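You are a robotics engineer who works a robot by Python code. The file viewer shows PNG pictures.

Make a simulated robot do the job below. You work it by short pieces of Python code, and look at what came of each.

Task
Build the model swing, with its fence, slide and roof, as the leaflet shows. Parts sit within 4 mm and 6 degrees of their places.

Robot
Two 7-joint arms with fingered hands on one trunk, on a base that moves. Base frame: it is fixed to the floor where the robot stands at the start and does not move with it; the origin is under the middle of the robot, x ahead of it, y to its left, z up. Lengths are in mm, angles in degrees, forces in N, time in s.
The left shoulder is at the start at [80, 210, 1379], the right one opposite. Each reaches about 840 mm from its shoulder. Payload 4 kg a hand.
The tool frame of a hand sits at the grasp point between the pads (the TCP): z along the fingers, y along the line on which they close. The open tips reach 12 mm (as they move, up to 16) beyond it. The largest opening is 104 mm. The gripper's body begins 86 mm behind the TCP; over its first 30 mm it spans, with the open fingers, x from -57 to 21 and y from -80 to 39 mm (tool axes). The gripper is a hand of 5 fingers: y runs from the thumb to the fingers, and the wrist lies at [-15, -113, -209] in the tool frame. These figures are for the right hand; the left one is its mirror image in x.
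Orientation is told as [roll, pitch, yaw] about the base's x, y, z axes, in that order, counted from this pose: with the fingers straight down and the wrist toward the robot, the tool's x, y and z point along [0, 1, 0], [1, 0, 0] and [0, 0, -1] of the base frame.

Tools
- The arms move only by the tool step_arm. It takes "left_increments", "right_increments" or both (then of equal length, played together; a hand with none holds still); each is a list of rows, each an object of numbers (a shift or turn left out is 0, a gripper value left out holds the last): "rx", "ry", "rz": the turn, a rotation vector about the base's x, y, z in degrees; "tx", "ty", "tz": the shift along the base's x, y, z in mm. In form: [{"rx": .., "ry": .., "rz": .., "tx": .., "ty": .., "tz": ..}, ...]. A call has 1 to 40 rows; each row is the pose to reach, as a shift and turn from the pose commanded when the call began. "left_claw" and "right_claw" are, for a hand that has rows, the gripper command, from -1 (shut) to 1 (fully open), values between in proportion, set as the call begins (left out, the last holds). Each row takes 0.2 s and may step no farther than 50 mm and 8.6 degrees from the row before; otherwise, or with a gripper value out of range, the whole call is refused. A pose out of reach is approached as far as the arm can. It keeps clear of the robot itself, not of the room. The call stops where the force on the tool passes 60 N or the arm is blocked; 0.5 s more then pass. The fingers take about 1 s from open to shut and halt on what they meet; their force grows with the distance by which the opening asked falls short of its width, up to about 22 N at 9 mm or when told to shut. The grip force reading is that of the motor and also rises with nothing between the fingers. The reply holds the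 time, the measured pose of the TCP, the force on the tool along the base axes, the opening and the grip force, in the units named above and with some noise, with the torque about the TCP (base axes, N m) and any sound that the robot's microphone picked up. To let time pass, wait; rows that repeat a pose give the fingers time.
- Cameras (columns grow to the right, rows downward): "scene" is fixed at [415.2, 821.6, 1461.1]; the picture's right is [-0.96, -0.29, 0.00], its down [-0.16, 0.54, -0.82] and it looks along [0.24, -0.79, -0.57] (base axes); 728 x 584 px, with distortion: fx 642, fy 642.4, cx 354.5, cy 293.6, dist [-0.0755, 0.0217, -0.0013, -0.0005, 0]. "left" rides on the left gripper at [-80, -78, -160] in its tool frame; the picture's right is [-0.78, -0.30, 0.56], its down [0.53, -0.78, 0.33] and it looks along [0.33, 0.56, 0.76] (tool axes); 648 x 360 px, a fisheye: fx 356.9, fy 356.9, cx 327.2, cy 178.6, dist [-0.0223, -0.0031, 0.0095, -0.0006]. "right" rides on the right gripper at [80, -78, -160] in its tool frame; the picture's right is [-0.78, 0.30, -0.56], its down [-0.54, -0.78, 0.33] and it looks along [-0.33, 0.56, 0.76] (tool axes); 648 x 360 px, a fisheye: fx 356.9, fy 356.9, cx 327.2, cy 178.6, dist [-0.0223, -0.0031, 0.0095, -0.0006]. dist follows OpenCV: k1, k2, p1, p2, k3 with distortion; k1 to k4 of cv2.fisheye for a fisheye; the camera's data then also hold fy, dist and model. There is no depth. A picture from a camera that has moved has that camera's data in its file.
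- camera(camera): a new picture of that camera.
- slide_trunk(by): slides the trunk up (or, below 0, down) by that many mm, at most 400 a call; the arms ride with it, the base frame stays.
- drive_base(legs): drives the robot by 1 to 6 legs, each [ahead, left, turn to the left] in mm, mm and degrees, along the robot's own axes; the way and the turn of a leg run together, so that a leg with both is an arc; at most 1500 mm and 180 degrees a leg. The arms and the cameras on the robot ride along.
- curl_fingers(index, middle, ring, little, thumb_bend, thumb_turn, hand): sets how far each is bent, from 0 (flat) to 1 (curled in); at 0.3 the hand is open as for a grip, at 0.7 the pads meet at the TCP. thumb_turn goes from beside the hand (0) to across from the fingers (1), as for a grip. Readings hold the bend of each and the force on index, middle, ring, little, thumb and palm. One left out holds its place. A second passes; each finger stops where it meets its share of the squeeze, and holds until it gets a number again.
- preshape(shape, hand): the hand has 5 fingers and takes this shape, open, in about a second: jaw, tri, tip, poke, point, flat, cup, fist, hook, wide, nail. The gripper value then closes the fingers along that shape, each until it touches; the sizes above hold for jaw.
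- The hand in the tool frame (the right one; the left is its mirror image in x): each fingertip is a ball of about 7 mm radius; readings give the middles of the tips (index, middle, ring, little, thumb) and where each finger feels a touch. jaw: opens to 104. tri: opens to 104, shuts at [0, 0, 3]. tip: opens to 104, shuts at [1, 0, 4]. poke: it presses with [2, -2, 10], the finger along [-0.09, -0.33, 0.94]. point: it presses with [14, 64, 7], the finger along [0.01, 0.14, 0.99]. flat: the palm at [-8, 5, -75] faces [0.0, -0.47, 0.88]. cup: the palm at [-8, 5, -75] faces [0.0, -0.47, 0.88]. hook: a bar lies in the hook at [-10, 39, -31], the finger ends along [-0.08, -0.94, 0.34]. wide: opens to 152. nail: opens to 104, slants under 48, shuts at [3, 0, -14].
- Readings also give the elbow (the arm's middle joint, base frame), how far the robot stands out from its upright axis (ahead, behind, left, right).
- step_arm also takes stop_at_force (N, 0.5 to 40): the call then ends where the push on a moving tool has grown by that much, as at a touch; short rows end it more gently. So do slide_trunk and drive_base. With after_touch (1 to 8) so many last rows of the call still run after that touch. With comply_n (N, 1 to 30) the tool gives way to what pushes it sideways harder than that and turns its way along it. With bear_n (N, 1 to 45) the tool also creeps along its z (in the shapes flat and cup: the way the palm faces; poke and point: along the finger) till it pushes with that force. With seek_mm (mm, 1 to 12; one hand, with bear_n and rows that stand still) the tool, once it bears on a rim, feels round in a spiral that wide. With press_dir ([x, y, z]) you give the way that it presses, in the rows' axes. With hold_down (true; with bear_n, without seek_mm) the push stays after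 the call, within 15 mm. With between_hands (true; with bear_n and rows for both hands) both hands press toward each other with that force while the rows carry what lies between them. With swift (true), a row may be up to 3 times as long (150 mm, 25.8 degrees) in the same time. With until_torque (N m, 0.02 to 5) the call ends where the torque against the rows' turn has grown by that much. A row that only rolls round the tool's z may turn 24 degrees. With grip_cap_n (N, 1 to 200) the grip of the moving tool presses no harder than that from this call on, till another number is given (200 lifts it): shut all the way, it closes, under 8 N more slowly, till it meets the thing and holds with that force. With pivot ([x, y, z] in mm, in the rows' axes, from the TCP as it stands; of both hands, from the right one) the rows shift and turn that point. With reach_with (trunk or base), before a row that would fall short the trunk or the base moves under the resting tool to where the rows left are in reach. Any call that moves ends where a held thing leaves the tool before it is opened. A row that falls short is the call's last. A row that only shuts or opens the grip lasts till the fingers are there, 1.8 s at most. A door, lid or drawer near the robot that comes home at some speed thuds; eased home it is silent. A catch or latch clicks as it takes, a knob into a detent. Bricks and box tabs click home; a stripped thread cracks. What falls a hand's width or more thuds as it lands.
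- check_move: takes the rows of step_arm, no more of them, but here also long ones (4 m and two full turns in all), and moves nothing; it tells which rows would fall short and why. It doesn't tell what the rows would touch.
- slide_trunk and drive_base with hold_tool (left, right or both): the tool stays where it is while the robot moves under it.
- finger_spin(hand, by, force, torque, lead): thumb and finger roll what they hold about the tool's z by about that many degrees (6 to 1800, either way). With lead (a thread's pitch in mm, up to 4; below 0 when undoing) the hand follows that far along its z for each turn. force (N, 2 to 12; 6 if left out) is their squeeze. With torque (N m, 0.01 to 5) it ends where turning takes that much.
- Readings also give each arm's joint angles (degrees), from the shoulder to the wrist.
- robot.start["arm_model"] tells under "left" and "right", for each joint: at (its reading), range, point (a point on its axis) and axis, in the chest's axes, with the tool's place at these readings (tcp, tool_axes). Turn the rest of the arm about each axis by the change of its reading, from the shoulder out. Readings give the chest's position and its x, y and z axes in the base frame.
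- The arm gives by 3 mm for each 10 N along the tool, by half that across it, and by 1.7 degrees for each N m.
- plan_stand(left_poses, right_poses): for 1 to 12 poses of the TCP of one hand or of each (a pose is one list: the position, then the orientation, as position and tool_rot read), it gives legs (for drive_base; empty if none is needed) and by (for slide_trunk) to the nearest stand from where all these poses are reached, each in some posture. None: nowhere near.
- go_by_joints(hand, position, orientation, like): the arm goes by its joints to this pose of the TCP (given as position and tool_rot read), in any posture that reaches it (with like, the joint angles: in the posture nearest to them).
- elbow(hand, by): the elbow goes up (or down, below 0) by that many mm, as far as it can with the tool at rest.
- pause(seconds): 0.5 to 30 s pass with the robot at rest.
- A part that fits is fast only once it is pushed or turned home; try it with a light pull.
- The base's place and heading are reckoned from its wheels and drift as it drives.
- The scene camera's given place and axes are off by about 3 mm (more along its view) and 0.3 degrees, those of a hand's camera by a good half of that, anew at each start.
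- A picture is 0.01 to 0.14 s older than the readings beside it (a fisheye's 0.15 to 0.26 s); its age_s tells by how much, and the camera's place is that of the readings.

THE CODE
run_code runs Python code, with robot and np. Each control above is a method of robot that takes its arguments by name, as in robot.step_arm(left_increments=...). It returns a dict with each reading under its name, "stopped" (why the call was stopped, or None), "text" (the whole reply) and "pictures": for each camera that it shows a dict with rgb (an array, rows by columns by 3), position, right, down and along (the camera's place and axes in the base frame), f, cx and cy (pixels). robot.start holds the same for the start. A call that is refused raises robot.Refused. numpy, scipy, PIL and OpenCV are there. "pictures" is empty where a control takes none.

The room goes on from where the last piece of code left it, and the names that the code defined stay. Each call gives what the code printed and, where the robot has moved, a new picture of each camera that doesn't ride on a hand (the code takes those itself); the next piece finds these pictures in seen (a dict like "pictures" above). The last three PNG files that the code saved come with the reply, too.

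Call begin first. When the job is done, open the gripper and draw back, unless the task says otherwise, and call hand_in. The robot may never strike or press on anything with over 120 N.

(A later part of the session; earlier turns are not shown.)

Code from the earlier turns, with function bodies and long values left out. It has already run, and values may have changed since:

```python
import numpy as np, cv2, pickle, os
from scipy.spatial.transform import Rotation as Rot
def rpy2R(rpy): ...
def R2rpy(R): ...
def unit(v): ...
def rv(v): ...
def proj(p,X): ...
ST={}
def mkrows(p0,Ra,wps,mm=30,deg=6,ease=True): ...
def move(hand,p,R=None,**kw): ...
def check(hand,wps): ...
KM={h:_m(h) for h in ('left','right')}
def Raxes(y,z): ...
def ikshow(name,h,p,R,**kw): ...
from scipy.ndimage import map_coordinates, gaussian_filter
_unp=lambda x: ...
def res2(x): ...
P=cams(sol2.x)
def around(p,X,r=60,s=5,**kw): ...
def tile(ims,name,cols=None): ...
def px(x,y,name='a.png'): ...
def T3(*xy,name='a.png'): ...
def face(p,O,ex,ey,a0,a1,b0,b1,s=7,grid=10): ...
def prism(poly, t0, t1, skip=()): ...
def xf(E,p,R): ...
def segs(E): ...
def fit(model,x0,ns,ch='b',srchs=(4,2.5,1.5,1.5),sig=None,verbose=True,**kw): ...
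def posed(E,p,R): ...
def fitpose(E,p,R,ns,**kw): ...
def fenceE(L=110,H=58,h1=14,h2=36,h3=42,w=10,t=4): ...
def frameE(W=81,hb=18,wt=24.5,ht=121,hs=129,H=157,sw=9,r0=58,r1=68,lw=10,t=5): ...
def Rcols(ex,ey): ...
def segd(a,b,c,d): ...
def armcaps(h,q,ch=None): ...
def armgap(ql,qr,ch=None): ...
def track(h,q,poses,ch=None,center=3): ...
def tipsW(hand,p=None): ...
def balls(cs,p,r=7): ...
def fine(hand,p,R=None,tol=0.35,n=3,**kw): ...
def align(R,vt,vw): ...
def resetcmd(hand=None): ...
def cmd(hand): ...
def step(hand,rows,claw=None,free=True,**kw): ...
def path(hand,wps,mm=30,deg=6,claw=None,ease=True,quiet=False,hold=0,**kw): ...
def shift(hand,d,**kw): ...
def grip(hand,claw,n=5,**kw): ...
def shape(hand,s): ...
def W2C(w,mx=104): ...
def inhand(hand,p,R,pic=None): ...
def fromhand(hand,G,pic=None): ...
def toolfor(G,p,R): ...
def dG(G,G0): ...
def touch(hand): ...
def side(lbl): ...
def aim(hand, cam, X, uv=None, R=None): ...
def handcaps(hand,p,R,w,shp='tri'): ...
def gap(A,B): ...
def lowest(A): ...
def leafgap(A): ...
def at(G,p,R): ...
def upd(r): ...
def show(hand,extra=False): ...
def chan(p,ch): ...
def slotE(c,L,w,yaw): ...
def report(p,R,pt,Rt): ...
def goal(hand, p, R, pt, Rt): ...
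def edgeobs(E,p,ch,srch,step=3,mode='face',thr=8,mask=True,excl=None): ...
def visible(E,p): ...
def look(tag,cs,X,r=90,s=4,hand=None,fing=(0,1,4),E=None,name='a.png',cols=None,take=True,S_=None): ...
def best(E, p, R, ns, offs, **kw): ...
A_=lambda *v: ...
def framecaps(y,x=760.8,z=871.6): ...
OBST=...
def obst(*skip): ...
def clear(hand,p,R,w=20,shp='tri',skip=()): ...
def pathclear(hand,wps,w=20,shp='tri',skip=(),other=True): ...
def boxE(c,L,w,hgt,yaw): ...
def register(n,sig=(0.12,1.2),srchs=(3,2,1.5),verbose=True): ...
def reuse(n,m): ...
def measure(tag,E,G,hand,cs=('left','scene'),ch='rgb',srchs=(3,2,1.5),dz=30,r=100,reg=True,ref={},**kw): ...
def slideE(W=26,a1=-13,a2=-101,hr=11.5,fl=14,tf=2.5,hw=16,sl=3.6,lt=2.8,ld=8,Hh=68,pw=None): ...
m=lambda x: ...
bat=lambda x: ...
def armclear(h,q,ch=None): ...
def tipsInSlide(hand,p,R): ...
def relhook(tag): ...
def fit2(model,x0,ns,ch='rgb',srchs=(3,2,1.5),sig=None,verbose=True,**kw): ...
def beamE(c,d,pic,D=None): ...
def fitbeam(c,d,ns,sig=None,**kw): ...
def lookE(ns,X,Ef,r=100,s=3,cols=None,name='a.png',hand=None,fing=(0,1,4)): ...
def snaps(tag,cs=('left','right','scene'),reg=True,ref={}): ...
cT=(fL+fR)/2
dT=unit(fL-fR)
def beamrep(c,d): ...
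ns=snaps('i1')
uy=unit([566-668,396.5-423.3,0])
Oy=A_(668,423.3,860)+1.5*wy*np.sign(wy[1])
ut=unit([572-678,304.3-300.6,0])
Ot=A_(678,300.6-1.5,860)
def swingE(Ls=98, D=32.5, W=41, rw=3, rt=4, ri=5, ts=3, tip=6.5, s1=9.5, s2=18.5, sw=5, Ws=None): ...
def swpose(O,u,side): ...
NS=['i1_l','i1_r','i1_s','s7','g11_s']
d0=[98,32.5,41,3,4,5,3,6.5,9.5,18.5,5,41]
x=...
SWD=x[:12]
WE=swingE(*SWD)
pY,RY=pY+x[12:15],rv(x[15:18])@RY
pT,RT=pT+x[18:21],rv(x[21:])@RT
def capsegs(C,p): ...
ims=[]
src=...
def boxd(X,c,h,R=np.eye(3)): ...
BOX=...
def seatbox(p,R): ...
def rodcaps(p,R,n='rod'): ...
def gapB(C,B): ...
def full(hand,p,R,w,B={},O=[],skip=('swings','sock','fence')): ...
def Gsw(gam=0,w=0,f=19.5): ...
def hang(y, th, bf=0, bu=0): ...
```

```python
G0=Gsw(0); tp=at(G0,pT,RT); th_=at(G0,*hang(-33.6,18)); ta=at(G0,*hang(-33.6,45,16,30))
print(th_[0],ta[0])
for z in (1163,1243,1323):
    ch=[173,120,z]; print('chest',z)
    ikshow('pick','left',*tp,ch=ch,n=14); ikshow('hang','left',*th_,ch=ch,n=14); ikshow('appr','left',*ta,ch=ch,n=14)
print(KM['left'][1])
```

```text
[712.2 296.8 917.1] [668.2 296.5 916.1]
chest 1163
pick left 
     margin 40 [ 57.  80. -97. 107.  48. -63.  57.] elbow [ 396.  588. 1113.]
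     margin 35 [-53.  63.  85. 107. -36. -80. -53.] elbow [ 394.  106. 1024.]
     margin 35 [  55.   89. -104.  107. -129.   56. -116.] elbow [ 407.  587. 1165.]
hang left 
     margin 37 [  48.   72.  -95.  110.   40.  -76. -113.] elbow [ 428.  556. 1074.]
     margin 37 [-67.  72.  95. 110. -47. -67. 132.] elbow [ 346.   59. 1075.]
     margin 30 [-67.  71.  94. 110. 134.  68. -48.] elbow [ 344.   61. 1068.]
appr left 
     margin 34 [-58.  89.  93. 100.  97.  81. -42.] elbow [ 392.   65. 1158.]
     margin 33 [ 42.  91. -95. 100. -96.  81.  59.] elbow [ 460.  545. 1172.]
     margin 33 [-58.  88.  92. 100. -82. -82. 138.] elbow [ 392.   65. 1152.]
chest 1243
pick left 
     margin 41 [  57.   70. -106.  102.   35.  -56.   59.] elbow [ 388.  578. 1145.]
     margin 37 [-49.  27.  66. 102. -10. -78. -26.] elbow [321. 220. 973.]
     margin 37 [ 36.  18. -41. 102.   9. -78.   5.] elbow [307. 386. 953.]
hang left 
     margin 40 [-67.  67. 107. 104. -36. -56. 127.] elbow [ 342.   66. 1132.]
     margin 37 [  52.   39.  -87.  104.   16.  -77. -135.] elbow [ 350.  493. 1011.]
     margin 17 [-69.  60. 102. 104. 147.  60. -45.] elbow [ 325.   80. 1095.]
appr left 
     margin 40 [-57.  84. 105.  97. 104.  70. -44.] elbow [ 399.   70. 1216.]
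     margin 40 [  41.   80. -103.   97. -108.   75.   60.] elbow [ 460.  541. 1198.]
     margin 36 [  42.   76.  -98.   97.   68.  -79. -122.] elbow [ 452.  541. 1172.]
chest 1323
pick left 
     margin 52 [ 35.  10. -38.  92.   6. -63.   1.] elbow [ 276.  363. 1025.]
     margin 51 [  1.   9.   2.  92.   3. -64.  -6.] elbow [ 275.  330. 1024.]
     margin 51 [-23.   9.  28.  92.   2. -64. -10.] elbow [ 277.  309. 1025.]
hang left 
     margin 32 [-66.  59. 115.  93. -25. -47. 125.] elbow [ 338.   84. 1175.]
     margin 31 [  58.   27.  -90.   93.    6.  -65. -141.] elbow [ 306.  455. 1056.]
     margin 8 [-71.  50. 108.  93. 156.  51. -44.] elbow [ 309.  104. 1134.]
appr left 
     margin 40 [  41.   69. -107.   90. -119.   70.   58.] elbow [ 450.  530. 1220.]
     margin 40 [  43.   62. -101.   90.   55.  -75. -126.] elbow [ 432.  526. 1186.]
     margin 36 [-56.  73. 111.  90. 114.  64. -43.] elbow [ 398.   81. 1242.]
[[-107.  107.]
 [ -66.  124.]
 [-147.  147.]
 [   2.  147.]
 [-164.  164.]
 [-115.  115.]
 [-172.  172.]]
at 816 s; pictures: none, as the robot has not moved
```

```python
OBST['swings']=rodcaps(pY,RY)+[(pY+RY@[21,-97.4,-17],pY+RY@[21,-97.4,17],4,'yseat')]
wl=[(A_(610,470,960),rpy2R([-25,0,-8])),(tp[0]+[-20,20,70],tp[1]),(tp[0]+[0,0,22],tp[1])]
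pathclear('left',wl,18); check('left',wl+[tp])
path('left',wl,mm=25,claw=W2C(18)); show('left',True)
ns=snaps('i2',('left','right'),reg=False)
p,R=fitpose(WE,pT,RT,['i2_l'],ch='rgb',srchs=(4,2.5,1.5),sig=[2,2,0.3,0.2,0.2,0.5]); print('left sees teal shifted',(p-pT).round(1))
lookE(ns,tp[0]+[-25,0,-5],lambda p_:xf(WE,p,R),r=100,s=4.5,hand='left')
```

```text
least gap (np.float64(32.3), 'palm', 'beam', [679.0, 319.0, 911.0]) lowest (np.float64(893.5), 'md0')
every row is in reach
left fingertips at the last pose, as now bent (base frame): [[700.0, 310.0, 885.0], [701.0, 328.0, 885.0], [673.0, 346.0, 944.0], [672.0, 357.0, 951.0], [654.0, 322.0, 886.0]]
left pos [679.7, 318.6, 911.6] rot [0.2, 0.0, -3.4] F [0.1, -0.1, 0.3] w 17.1 gf 0.1 ff [0.0, 0.0, 0.1, 0.0, 0.0, 0.1] 
   err [ 0.5 -0.6  0.6] 0.3 deg
left pos [679.7, 318.6, 911.6] rot [0.2, 0.0, -3.4] F [0.1, -0.1, 0.3] w 17.1 gf 0.1 ff [0.0, 0.0, 0.1, 0.0, 0.0, 0.1] 
   q [36.3, 21.8, -42.5, 103.7, 11.2, -82.4, 7.7] elbow [320.4, 396.7, 960.8] chest [172.8, 119.5, 1243.2]
fit [0.87, -0.37, -1.66, 0.21, 0.02, 0.02] 
  sd [0.18, 0.13, 0.43, 0.25, 0.15, 0.08] {'i2_l': (183, 0.15)}
left sees teal shifted [ 0.9 -0.4 -1.7]
at 822 s; pictures: scene, a.png
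```

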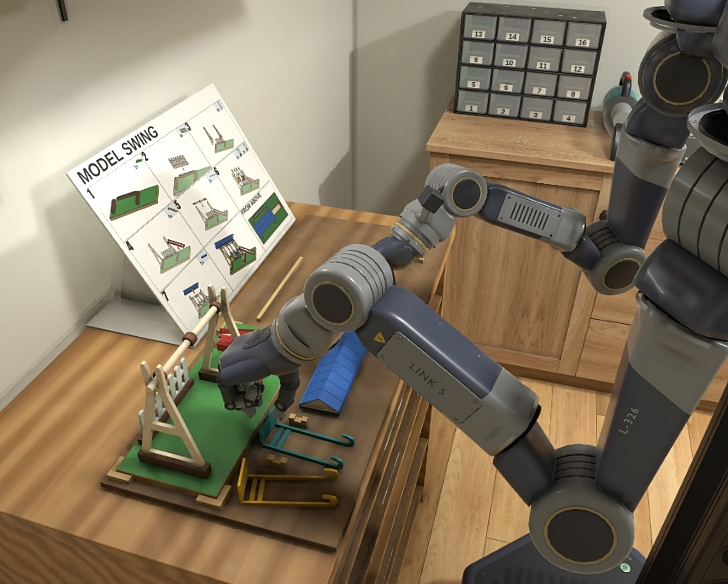

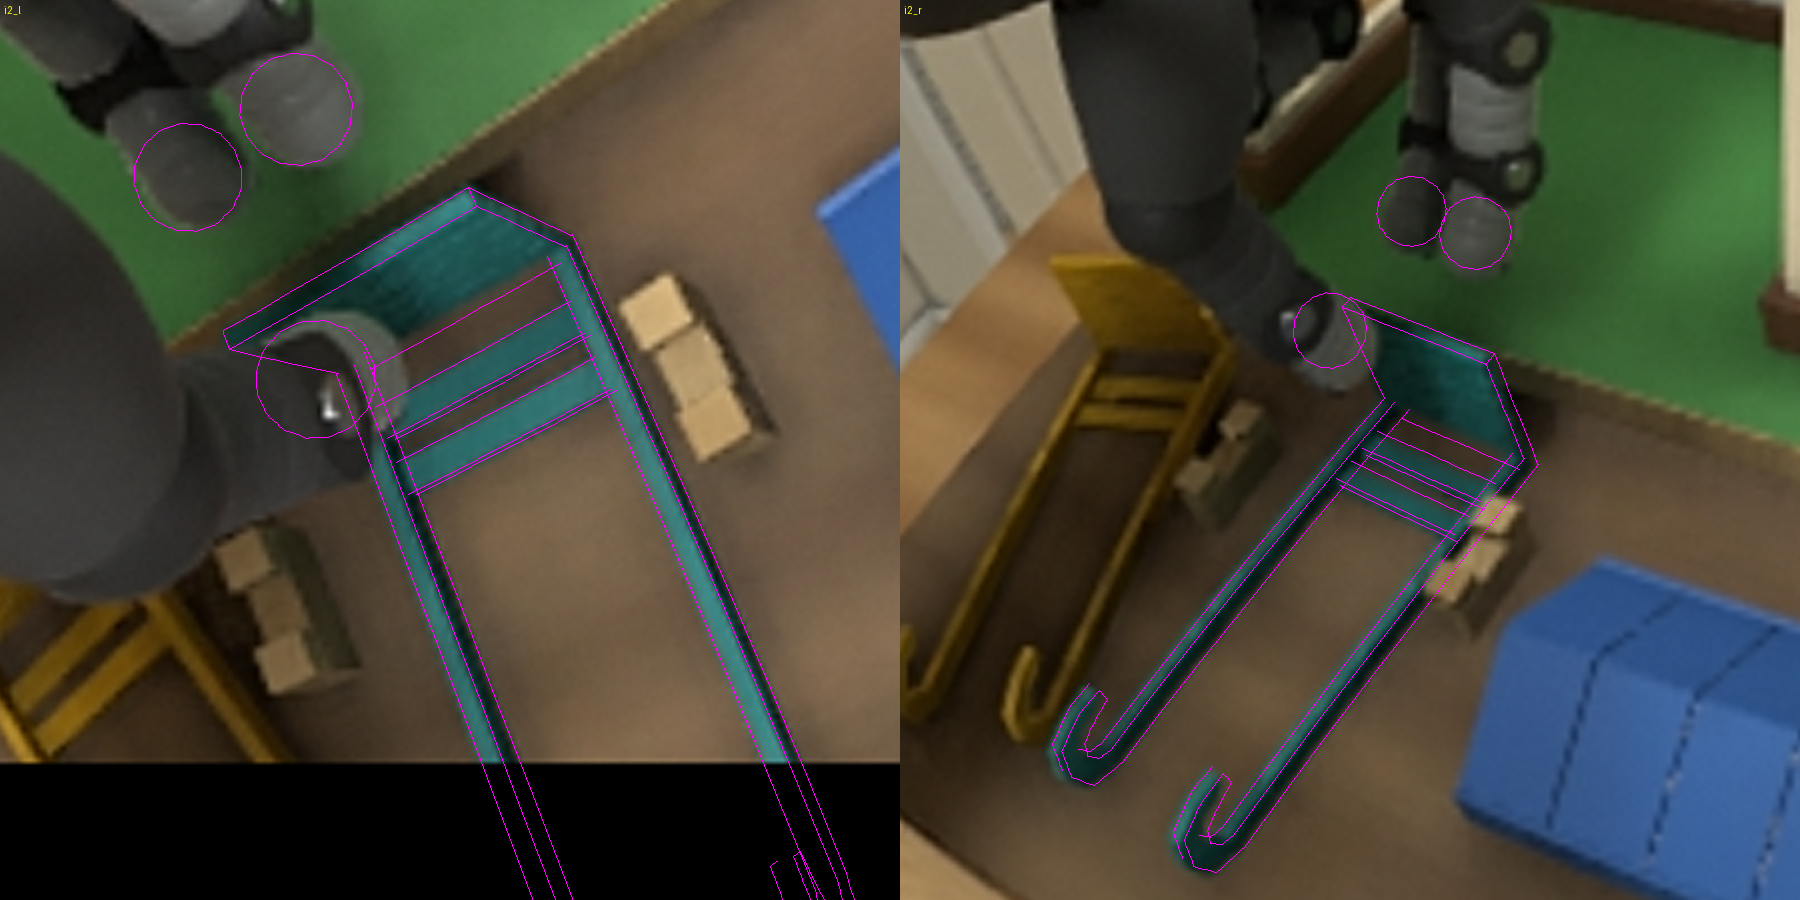

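```python
tg=at(G0,pT+[0.5,-0.2,-0.5],RT); tg=(tg[0]+tg[1][:,1]*1.0,tg[1])
move('left',*tg,mm=4,stop_at_force=3)
grip('left',-1,7,grip_cap_n=6); grip('left',-1,3,grip_cap_n=10)
GW=inhand('left',pT+[0.5,-0.2,-0.5],RT)
shift('left',[0,0,18],mm=5)
ns=snaps('i3',('left','right','scene'),reg=False,ref={'right':'i1_r','scene':'i1_s'})
p,R=fromhand('left',GW)
lookE(ns,p+R@[0,-50,0],lambda p_:xf(WE,p,R),r=100,s=3.1,hand='left')
```

```text
left pos [680.3, 320.1, 889.1] rot [0.2, 0.0, -3.4] F [0.3, 0.5, -0.6] w 17.1 gf 0.0 ff [0.0, 0.0, 0.0, 0.0, 0.1, 0.0] 
   err [-0.4  1.2  0.6] 0.3 deg
left pos [680.2, 319.9, 889.3] rot [0.2, 0.0, -3.4] F [0.1, 0.6, -0.7] w 0.2 gf 6.1 ff [3.5, 3.2, 0.0, 0.1, 6.7, 0.1] 
   touch [[-9.4, 1.9, 3.6], [7.5, 1.9, 3.7], None, None, [0.2, -1.1, 4.3]] tips [[-9.8, 6.8, 4.1], [8.0, 7.2, 4.9], [0.2, -6.5, 2.7]]
left pos [680.3, 319.9, 889.3] rot [0.2, 0.0, -3.4] F [0.7, 0.4, 0.0] w 0.2 gf 10.2 ff [5.3, 5.0, 0.0, 0.1, 10.3, 0.0] 
   touch [[-8.7, 1.7, 4.5], [8.7, 1.2, 3.6], None, None, [0.1, -0.8, 3.1]] tips [[-9.5, 6.4, 3.7], [9.2, 6.4, 4.8], [0.2, -6.5, 2.7]]
left pos [680.3, 318.4, 905.2] rot [0.2, 0.0, -3.4] F [0.1, -1.2, 0.1] w 0.2 gf 10.4 ff [5.2, 5.0, 0.0, 0.0, 10.3, 0.0] 
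   touch [[-9.2, 1.7, 3.3], [8.6, 2.1, 4.7], None, None, [0.0, -1.2, 3.2]] tips [[-9.5, 6.4, 3.7], [9.2, 6.4, 4.8], [0.2, -6.5, 2.7]]
   err [-0.3 -0.9 -1.5] 0.2 deg
at 829 s; pictures: scene, a.png
```

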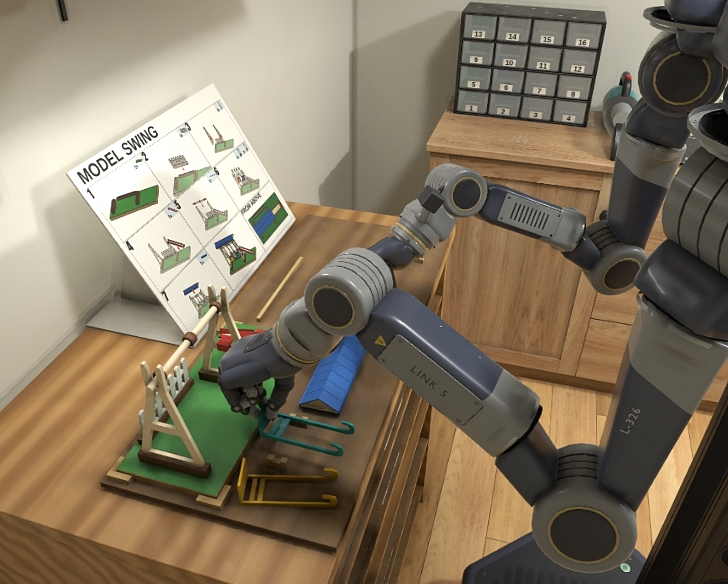

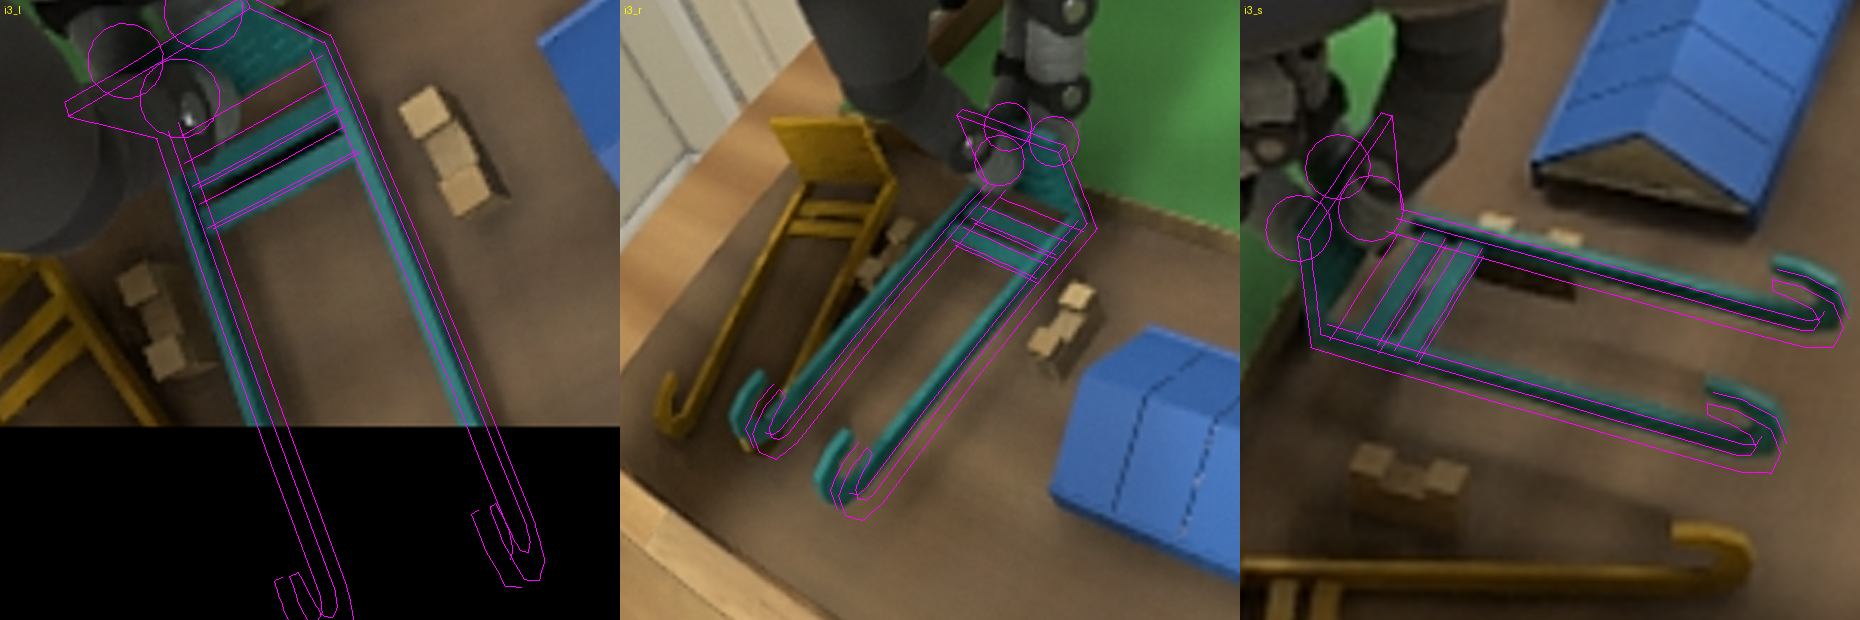

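```python
src='''
from scipy.optimize import minimize
def swmask(p,col):
    f=p['rgb'].astype(float); R_,G_,B_=f[...,0],f[...,1],f[...,2]
    if col=='teal': m=np.clip((np.minimum(G_,B_)-R_)/(G_+15)*3,0,1)*np.clip((B_/(G_+1)-0.6)*5,0,1)*np.clip((1.25-B_/(G_+1))*6,0,1)
    else: m=np.clip(((G_-B_)/(G_+10)-0.42)*5,0,1)*(R_>G_)
    return m
SWP=np.array([[-6.8,u,w] for u in np.linspace(-94,-2,24) for w in(-18.5,18.5)]+[[6.8*np.cos(t),6.8*np.sin(t),w] for t in np.radians(np.linspace(0,170,10)) for w in(-18.5,18.5)]+[[7.3,-3,w] for w in(-18.5,18.5)]*2+[[f,-97.4,w] for f in(-5,5,15,22) for w in(-18.5,18.5)])
def fitswing(p,R,ns,col,wide=8,verbose=True):
    g=p+R@[16,-97.4,0]; f=lambda x:(g+x[:3]+rv(R@x[3:])@(p-g),rv(R@x[3:])@R); x=np.zeros(6); M={n:swmask(P[n],col) for n in ns}
    for k,bl in enumerate((2.5,1.2)):
        Mb={n:gaussian_filter(M[n],bl*(0.6 if P[n]['cam']=='scene' else 1)) for n in ns}
        def c(x):
            pp,RR=f(x); X=SWP@RR.T+pp
            return -sum(map_coordinates(Mb[n],proj(P[n],X)[:,::-1].T,order=1).sum() for n in ns)+0.05*(x[:3]**2).sum()+0.005*(x[3:]**2).sum()
        if k==0: x=min((np.array([0,0,0,a,0,b]) for a in np.arange(-wide/2,wide/2+.1,1.) for b in np.arange(-wide,wide+.1,1.)),key=c)
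        x=minimize(c,x,method='Powell',options=dict(xtol=0.05,ftol=1e-4)).x
    pp,RR=fitpose(WE,*f(x),ns,ch='rgb',srchs=(2,1.5),verbose=verbose); return pp,RR
def swrep(p,R):
    o=[]
    for w in(-18.5,18.5):
        X=p+R@[0,0,w]; y=(X-cT)@dT; b=(cT+dT*y-X)@R; o.append('y %.1f beam at f %.1f u %.1f'%(y,b[0],b[1]))
    print(' | '.join(o),'| centre y %.1f slant %.1f  w-axis'%((p-cT)@dT,np.degrees(np.arctan2(R[0,1],R[2,1]))),np.degrees(np.cross(R[:,2]*np.sign(R[1,2]),dT)).round(1))
'''
open('lib24.py','w').write(src); exec(src)
p,R=fitswing(*fromhand('left',GW),ns,'teal'); G1=inhand('left',p,R); dG(G1,GW); GW=G1
lookE(ns,p+R@[0,-50,0],lambda p_:xf(WE,p,R),r=100,s=3.1)
ta=toolfor(GW,*hang(-33.6,45,16,50)); print(ta[0])
p0,Ra=cmd('left'); rvv=Rot.from_matrix(ta[1]@Ra.T).as_rotvec(degrees=True); print(rvv,np.linalg.norm(rvv))
for sg in (1,-1):
    k=unit(rvv)*sg; ang=np.linalg.norm(rvv) if sg>0 else 360-np.linalg.norm(rvv)
    wl=[(A_(670,325,950),Ra),(A_(640,330,1000),Ra)]+[(A_(640,330,1000)+(A_(0,-20,-30))*f,rv(k*ang*f)@Ra) for f in (0.25,0.5,0.75,1)]+[ta]
    q,mg,er=track('left',ST['left_joint angles'],wl); print(sg,q.round(),mg,er); check('left',wl); pathclear('left',wl,4)
    if er<1: WL=wl
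```

```text
fit [-0.41, 0.49, -0.29, 0.48, -1.08, 0.23] 
  sd [0.05, 0.04, 0.05, 0.08, 0.06, 0.05] {'i3_l': (73, 1.15), 'i3_r': (316, 0.15), 'i3_s': (311, 0.13)}
in-hand change: shift [ 1.7 -0.9 -7. ] turn (tool axes) [2.2 0.5 0.1]
[655.3 296.8 899.6]
[  64.6   -1.2 -164.2] 176.43165377356794
1 [  43.   72.  -99.   97.   66.  -81. -122.] 13.641443766850898 3.5612299842971617e-13
every row is in reach
left fingertips at the last pose, as now bent (base frame): [[653.0, 307.0, 894.0], [653.0, 289.0, 893.0], [615.0, 272.0, 953.0], [612.0, 260.0, 957.0], [662.0, 298.0, 903.0]]
least gap (np.float64(14.8), 'rg2', 'roof', [655.0, 297.0, 900.0]) lowest (np.float64(881.0), 'md1')
-1 [-60.  63.  91.  97. -60. -88. 144.] 2.009700903101134 2.9536706862851543e-13
every row is in reach
left fingertips at the last pose, as now bent (base frame): [[653.0, 307.0, 894.0], [653.0, 289.0, 893.0], [615.0, 272.0, 953.0], [612.0, 260.0, 957.0], [662.0, 298.0, 903.0]]
least gap (np.float64(14.8), 'rg2', 'roof', [655.0, 297.0, 900.0]) lowest (np.float64(881.0), 'md1')
at 829 s; pictures: scene, a.png
```

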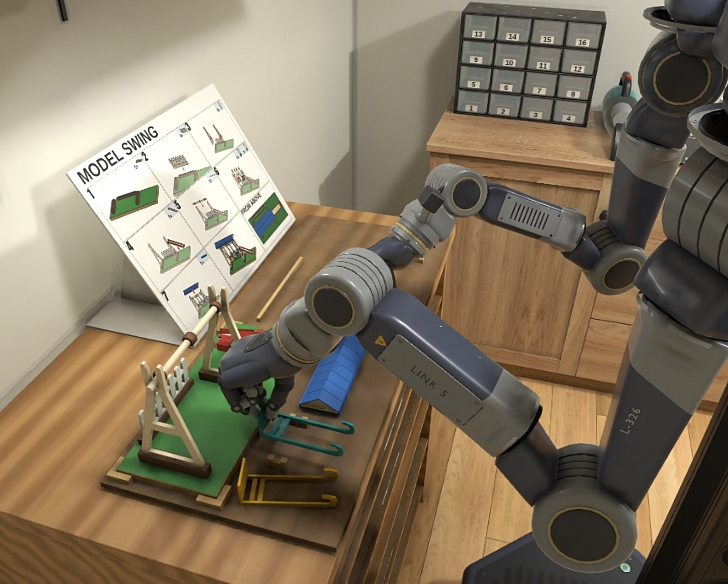

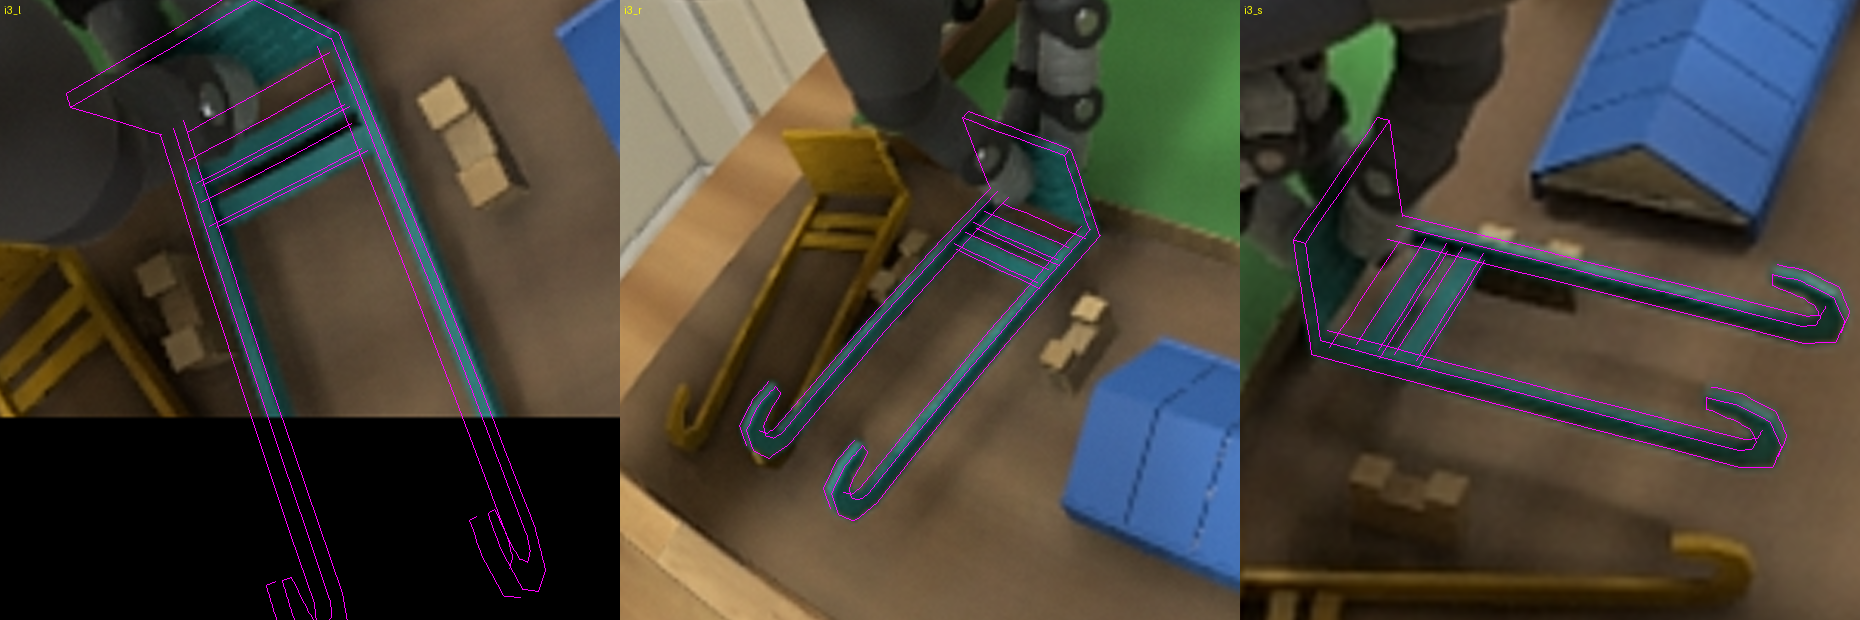

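```python
def carryclear(hand,wps,G,B={},O=[],w=4,skip=('swings','sock','fence'),start=None):
    gs=[];hs=[];bs=[]
    for pp,RR in mkrows(*(start or cmd(hand)),wps,6,4,False):
        ps,Rs=pp+RR@G[0],RR@G[1]; C=rodcaps(ps,Rs)+[(ps+Rs@[f_,-97.4,-18],ps+Rs@[f_,-97.4,18],3,'seat') for f_ in(-7,22)]
        O_=[c for c in obst(*skip) if c[3]!='beam']+[(cT-dT*60,cT+dT*60,4,'beam')]+O
        g=gap(C,O_); gs.append((float(g[0]),)+g[1:]); gs.append(gapB(C,{**BOX,**B})); a,b=full(hand,pp,RR,w,B,O,skip); hs+=[a,b]
    print('swing',min(gs),'hand',min(hs))
BY={'oseat':seatbox(pY,RY)}; OY=rodcaps(pY,RY,'yrod')
ta=toolfor(GW,*hang(-33.6,60,20,45)); print(ta[0],hang(-33.6,60,20,45)[0])
rvv=Rot.from_matrix(ta[1]@Ra.T).as_rotvec(degrees=True); print(rvv)
if rvv[2]>0: rvv=-unit(rvv)*(360-np.linalg.norm(rvv))
WL=[(A_(665,325,950),Ra),(A_(610,330,1000),Ra)]+[(A_(610,330,1000)+A_(-10,-30,-40)*f,rv(rvv*f)@Ra) for f in (0.25,0.5,0.75,1)]+[ta]
q,mg,er=track('left',ST['left_joint angles'],WL); print(q.round(),mg,er); check('left',WL); carryclear('left',WL,GW,BY,OY)
for cam in [(600,80,1075),(640,50,1075)]:
    vr=aim('right',np.array(cam,float),(745,300,985),(170,170),rpy2R([45,-30,10]))
    qr=track('right',ST['right_joint angles'],[vr])[0]
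    print(vr[0].round(),np.round(R2rpy(vr[1])),full('right',*vr,40),[gap(handcaps('right',*vr,40),handcaps('left',*t,4)) for t in (ta,th_,WL[1],WL[3])],armgap(q,qr))
```

```text
[638.2 296.7 929.5] [731.8 297.  963.9]
[  42.6   -0.6 -171.1]
[  38.   77.  -93.   89.   84.  -93. -128.] 10.938163512337567 2.21980646867526e-13
every row is in reach
left fingertips at the last pose, as now bent (base frame): [[635.0, 307.0, 924.0], [634.0, 289.0, 924.0], [612.0, 272.0, 991.0], [611.0, 260.0, 996.0], [646.0, 298.0, 931.0]]
swing (12.0, 'rodhook', 'leg255') hand (30.2, 'md0', 'plate')
[740. 164. 969.] [ 46. -30.  10.] ((73.1, 'th0', 'plate'), (50.5, 'th0', 'slide')) [(np.float64(123.2), 'th0', 'lt1'), (np.float64(92.8), 'th0', 'lt1'), (np.float64(167.2), 'cam', 'cam'), (np.float64(143.2), 'th0', 'lt2')] 131.30513557047306
[759. 159. 966.] [ 49. -28.  18.] ((71.4, 'th0', 'plate'), (45.6, 'th0', 'slide')) [(np.float64(142.6), 'th0', 'lt1'), (np.float64(108.3), 'th0', 'lt1'), (np.float64(190.3), 'th0', 'ix1'), (np.float64(159.8), 'th0', 'lt2')] 162.38624213208104
at 829 s; pictures: scene
```

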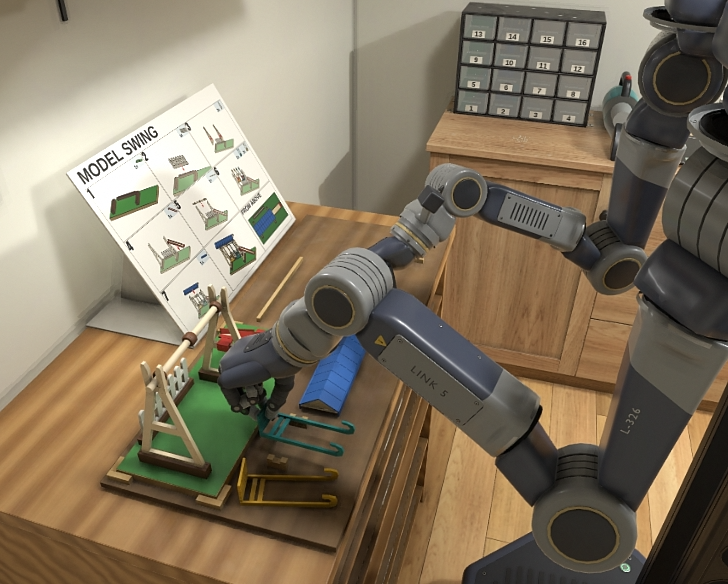

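```python
vr=aim('right',np.array((610,70,1075.)),(745,300,985),(170,170),rpy2R([45,-30,10]))
wr=[(A_(640,140,980),cmd('right')[1]),vr]; pathclear('right',wr,40); path('right',wr,mm=25)
path('left',WL,mm=18,deg=6); show('left',True)
ns=snaps('i4',('right','scene'))
p,R=fitswing(*fromhand('left',GW),ns,'teal'); G1=inhand('left',p,R); dG(G1,GW); swrep(p,R)
lookE(ns,p+R@[0,-25,0],lambda p_:xf(WE,p,R)+beamE(cT,dT,p_),r=110,s=4)
```

```text
least gap (np.float64(46.4), 'md0', 'roof', [620.0, 165.0, 946.0]) lowest (np.float64(929.8), 'md0')
right pos [744.1, 162.7, 968.0] rot [46.4, -29.7, 12.2] F [0.0, 0.0, -0.3] w 40.5 gf 0.2 ff [0.0, 0.0, 0.0, 0.0, 0.1, 0.0] 
   err [-1.   1.  -0.1] 0.2 deg
left pos [638.9, 295.6, 929.3] rot [-0.3, 27.9, -179.6] F [0.0, 0.8, -0.1] w 0.2 gf 10.1 ff [5.3, 4.6, 0.0, 0.1, 9.9, 0.1] 
   touch [[-9.3, 2.0, 3.5], [9.0, 0.6, 4.3], None, None, [-0.5, -0.9, 3.7]] tips [[-9.2, 6.9, 3.6], [8.8, 6.0, 4.2], [-0.2, -7.2, 3.2]]
   err [ 0.7 -1.1 -0.2] 0.1 deg
left pos [638.9, 295.6, 929.3] rot [-0.3, 27.9, -179.6] F [0.0, 0.8, -0.1] w 0.2 gf 10.1 ff [5.3, 4.6, 0.0, 0.1, 9.9, 0.1] 
   touch [[-9.3, 2.0, 3.5], [9.0, 0.6, 4.3], None, None, [-0.5, -0.9, 3.7]] tips [[-9.2, 6.9, 3.6], [8.8, 6.0, 4.2], [-0.2, -7.2, 3.2]]
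   q [37.8, 74.5, -89.6, 89.1, 81.4, -96.0, -128.0] elbow [465.3, 524.7, 1164.2] chest [173.6, 120.7, 1242.1]
i4_r registered: n 154 med 0.21 model seen shifted by [-0.3  0.5 -0.7]
i4_s registered: n 250 med 0.24 model seen shifted by [-0.1  0.  -0.1]
fit [0.26, 0.09, -0.31, 0.28, 0.03, -0.04] 
  sd [0.05, 0.06, 0.06, 0.09, 0.06, 0.07] {'i4_r': (237, 0.2), 'i4_s': (244, 0.25)}
in-hand change: shift [-2.1  1.7  1.3] turn (tool axes) [-0.4 -0.3 -0.7]
y -50.7 beam at f 22.2 u 45.4 | y -13.7 beam at f 21.9 u 45.9 | centre y -32.2 slant 60.4  w-axis [-0.  -0.  -0.9]
at 848 s; pictures: scene, a.png
```

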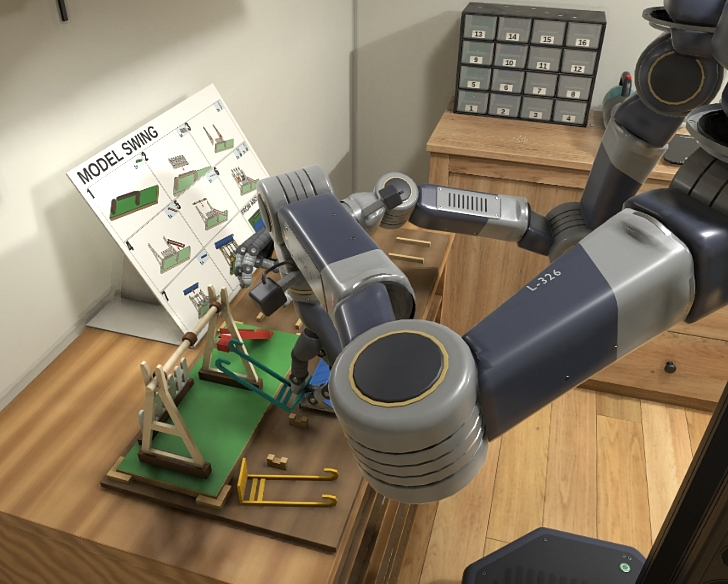

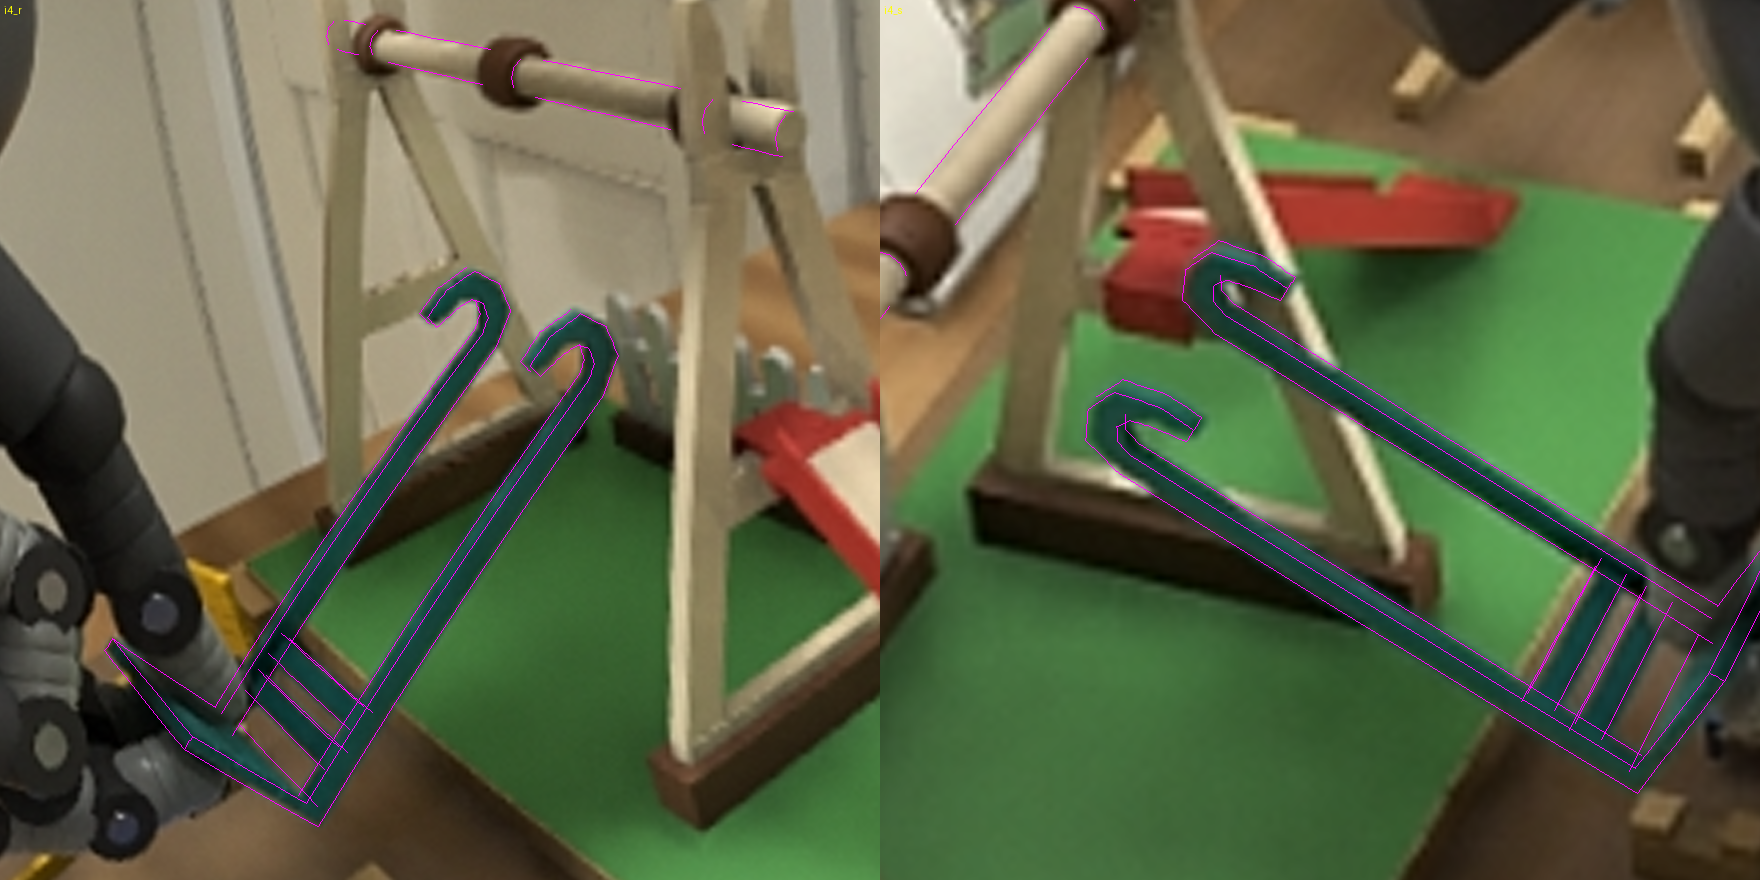

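```python
GW=G1; Y=-33.6
WL=[toolfor(GW,*hang(Y,*a)) for a in [(52,20,20),(44,20,0),(36,20,-18),(27,13,-18),(19,6,-18)]]
carryclear('left',WL,GW,BY,OY); check('left',WL)
q,mg,er=track('left',ST['left_joint angles'],WL); print(q.round(),mg,er,armclear('left',q))
r=path('left',WL[:3],mm=8,deg=3,stop_at_force=2.5)
if not r['stopped']: r=path('left',WL[3:],mm=6,deg=2.5,stop_at_force=2.5)
ns=snaps('i5',('right','scene'),ref={'right':'i4_r','scene':'i4_s'})
p,R=fitswing(*fromhand('left',GW),ns,'teal'); G1=inhand('left',p,R); dG(G1,GW); swrep(p,R)
lookE(ns,p+R@[0,-35,0],lambda p_:xf(WE,p,R)+beamE(cT,dT,p_),r=110,s=4)
```

```text
swing (5.5, 'rodhook', 'beam') hand (21.2, 'md0', 'leg255')
every row is in reach
left fingertips at the last pose, as now bent (base frame): [[724.0, 307.0, 926.0], [725.0, 290.0, 926.0], [663.0, 272.0, 961.0], [659.0, 260.0, 964.0], [728.0, 297.0, 939.0]]
[  45.   72. -104.  102.   39.  -67. -111.] 25.82851558786956 4.582862941503293e-13 ((np.float64(96.3), 'arm2', 'prong255'), (np.float64(117.5), 'arm2'))
left pos [716.4, 295.8, 939.5] rot [-1.1, 52.1, 179.2] F [1.2, 0.3, 0.1] w 0.2 gf 10.1 ff [4.9, 5.8, 0.0, 0.0, 10.6, 0.1] 
   touch [[-8.8, 1.5, 3.1], [8.1, 2.8, 3.1], None, None, [0.4, -0.9, 3.9]] tips [[-7.8, 7.4, 5.0], [8.2, 6.2, 4.3], [-1.8, -5.4, 3.9]]
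   err [-0.2 -0.7  0.8] 0.3 deg
left pos [724.4, 296.3, 932.0] rot [-1.7, 69.1, 178.6] F [0.0, -0.2, 0.7] w 0.2 gf 9.9 ff [5.0, 5.5, 0.0, 0.0, 10.6, 0.0] 
   touch [[-9.2, 2.3, 4.3], [8.0, 1.7, 4.5], None, None, [0.5, -0.9, 4.2]] tips [[-9.5, 6.3, 4.4], [8.2, 6.2, 4.3], [-1.8, -5.4, 3.9]]
   err [ 0.1 -0.2 -1.1] 0.2 deg
fit [0.14, -0.07, -0.82, 0.14, -0.51, 1.21] 
  sd [0.07, 0.07, 0.05, 0.08, 0.07, 0.1] {'i5_r': (285, 0.38), 'i5_s': (328, 0.23)}
in-hand change: shift [-0.9  0.6 -0.4] turn (tool axes) [-0.1  1.1 -0.4]
y -51.1 beam at f 6.0 u -16.5 | y -14.1 beam at f 6.7 u -16.1 | centre y -32.6 slant 19.3  w-axis [0.9 0.  0.8]
at 856 s; pictures: scene, a.png
```

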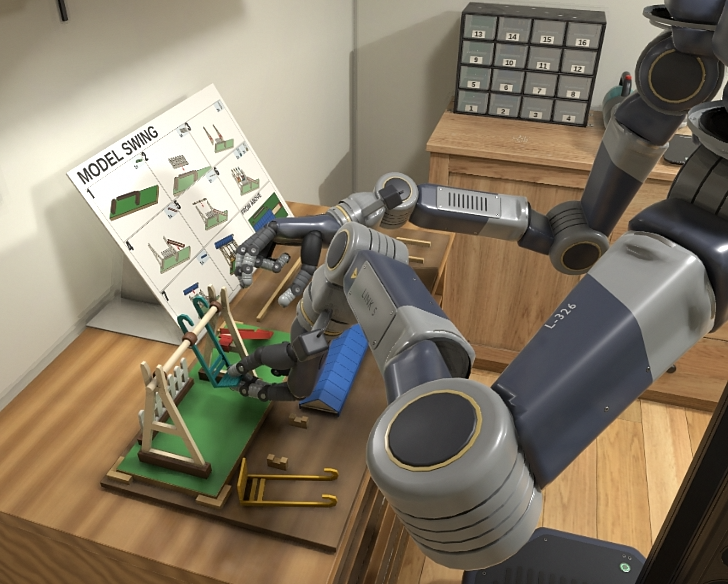

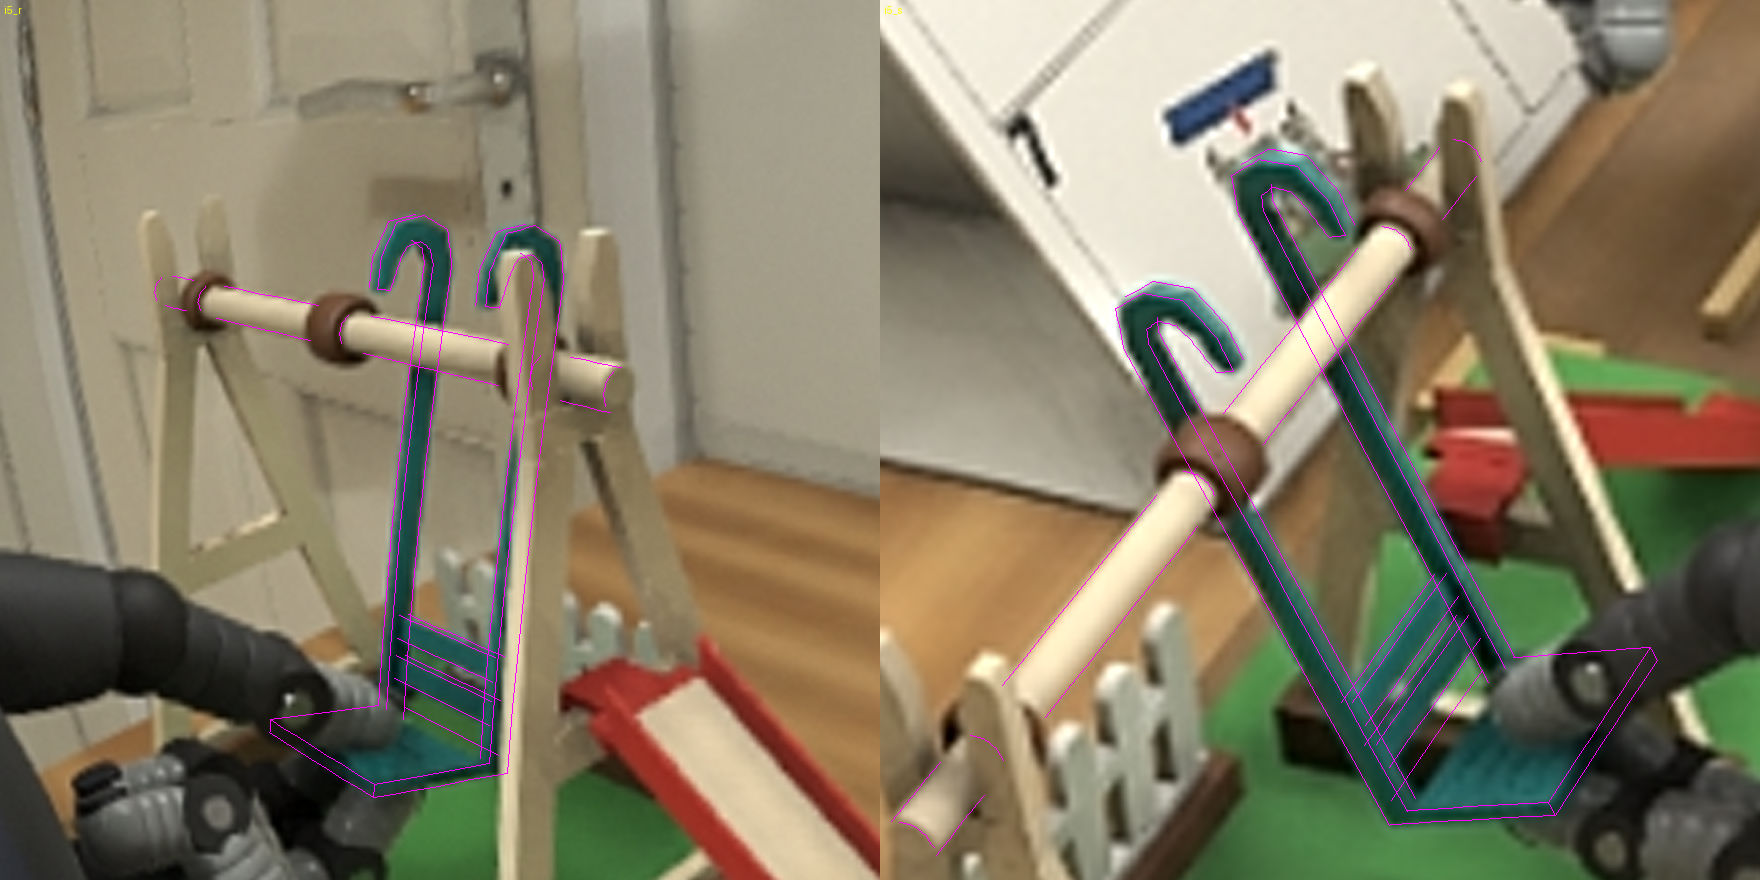

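```python
Ol=A_(859,0,856); eyl=unit([148,0,257]); exl=A_(0,-1,0)
tile([face(P['lf4'],Ol,exl,eyl,-50,75,0,100,s=7.5,grid=1000),face(P['lf1'],Ol,exl,eyl,-50,75,0,100,s=7.5,grid=1000),face(P['lf3'],Ol,exl,eyl,95,220,85,185,s=7.5,grid=1000),face(P['e15_r'],Ol,exl,eyl,-50,75,0,100,s=7.5,grid=1000)],'a.png',2)
```

```text
at 856 s; pictures: a.png
```

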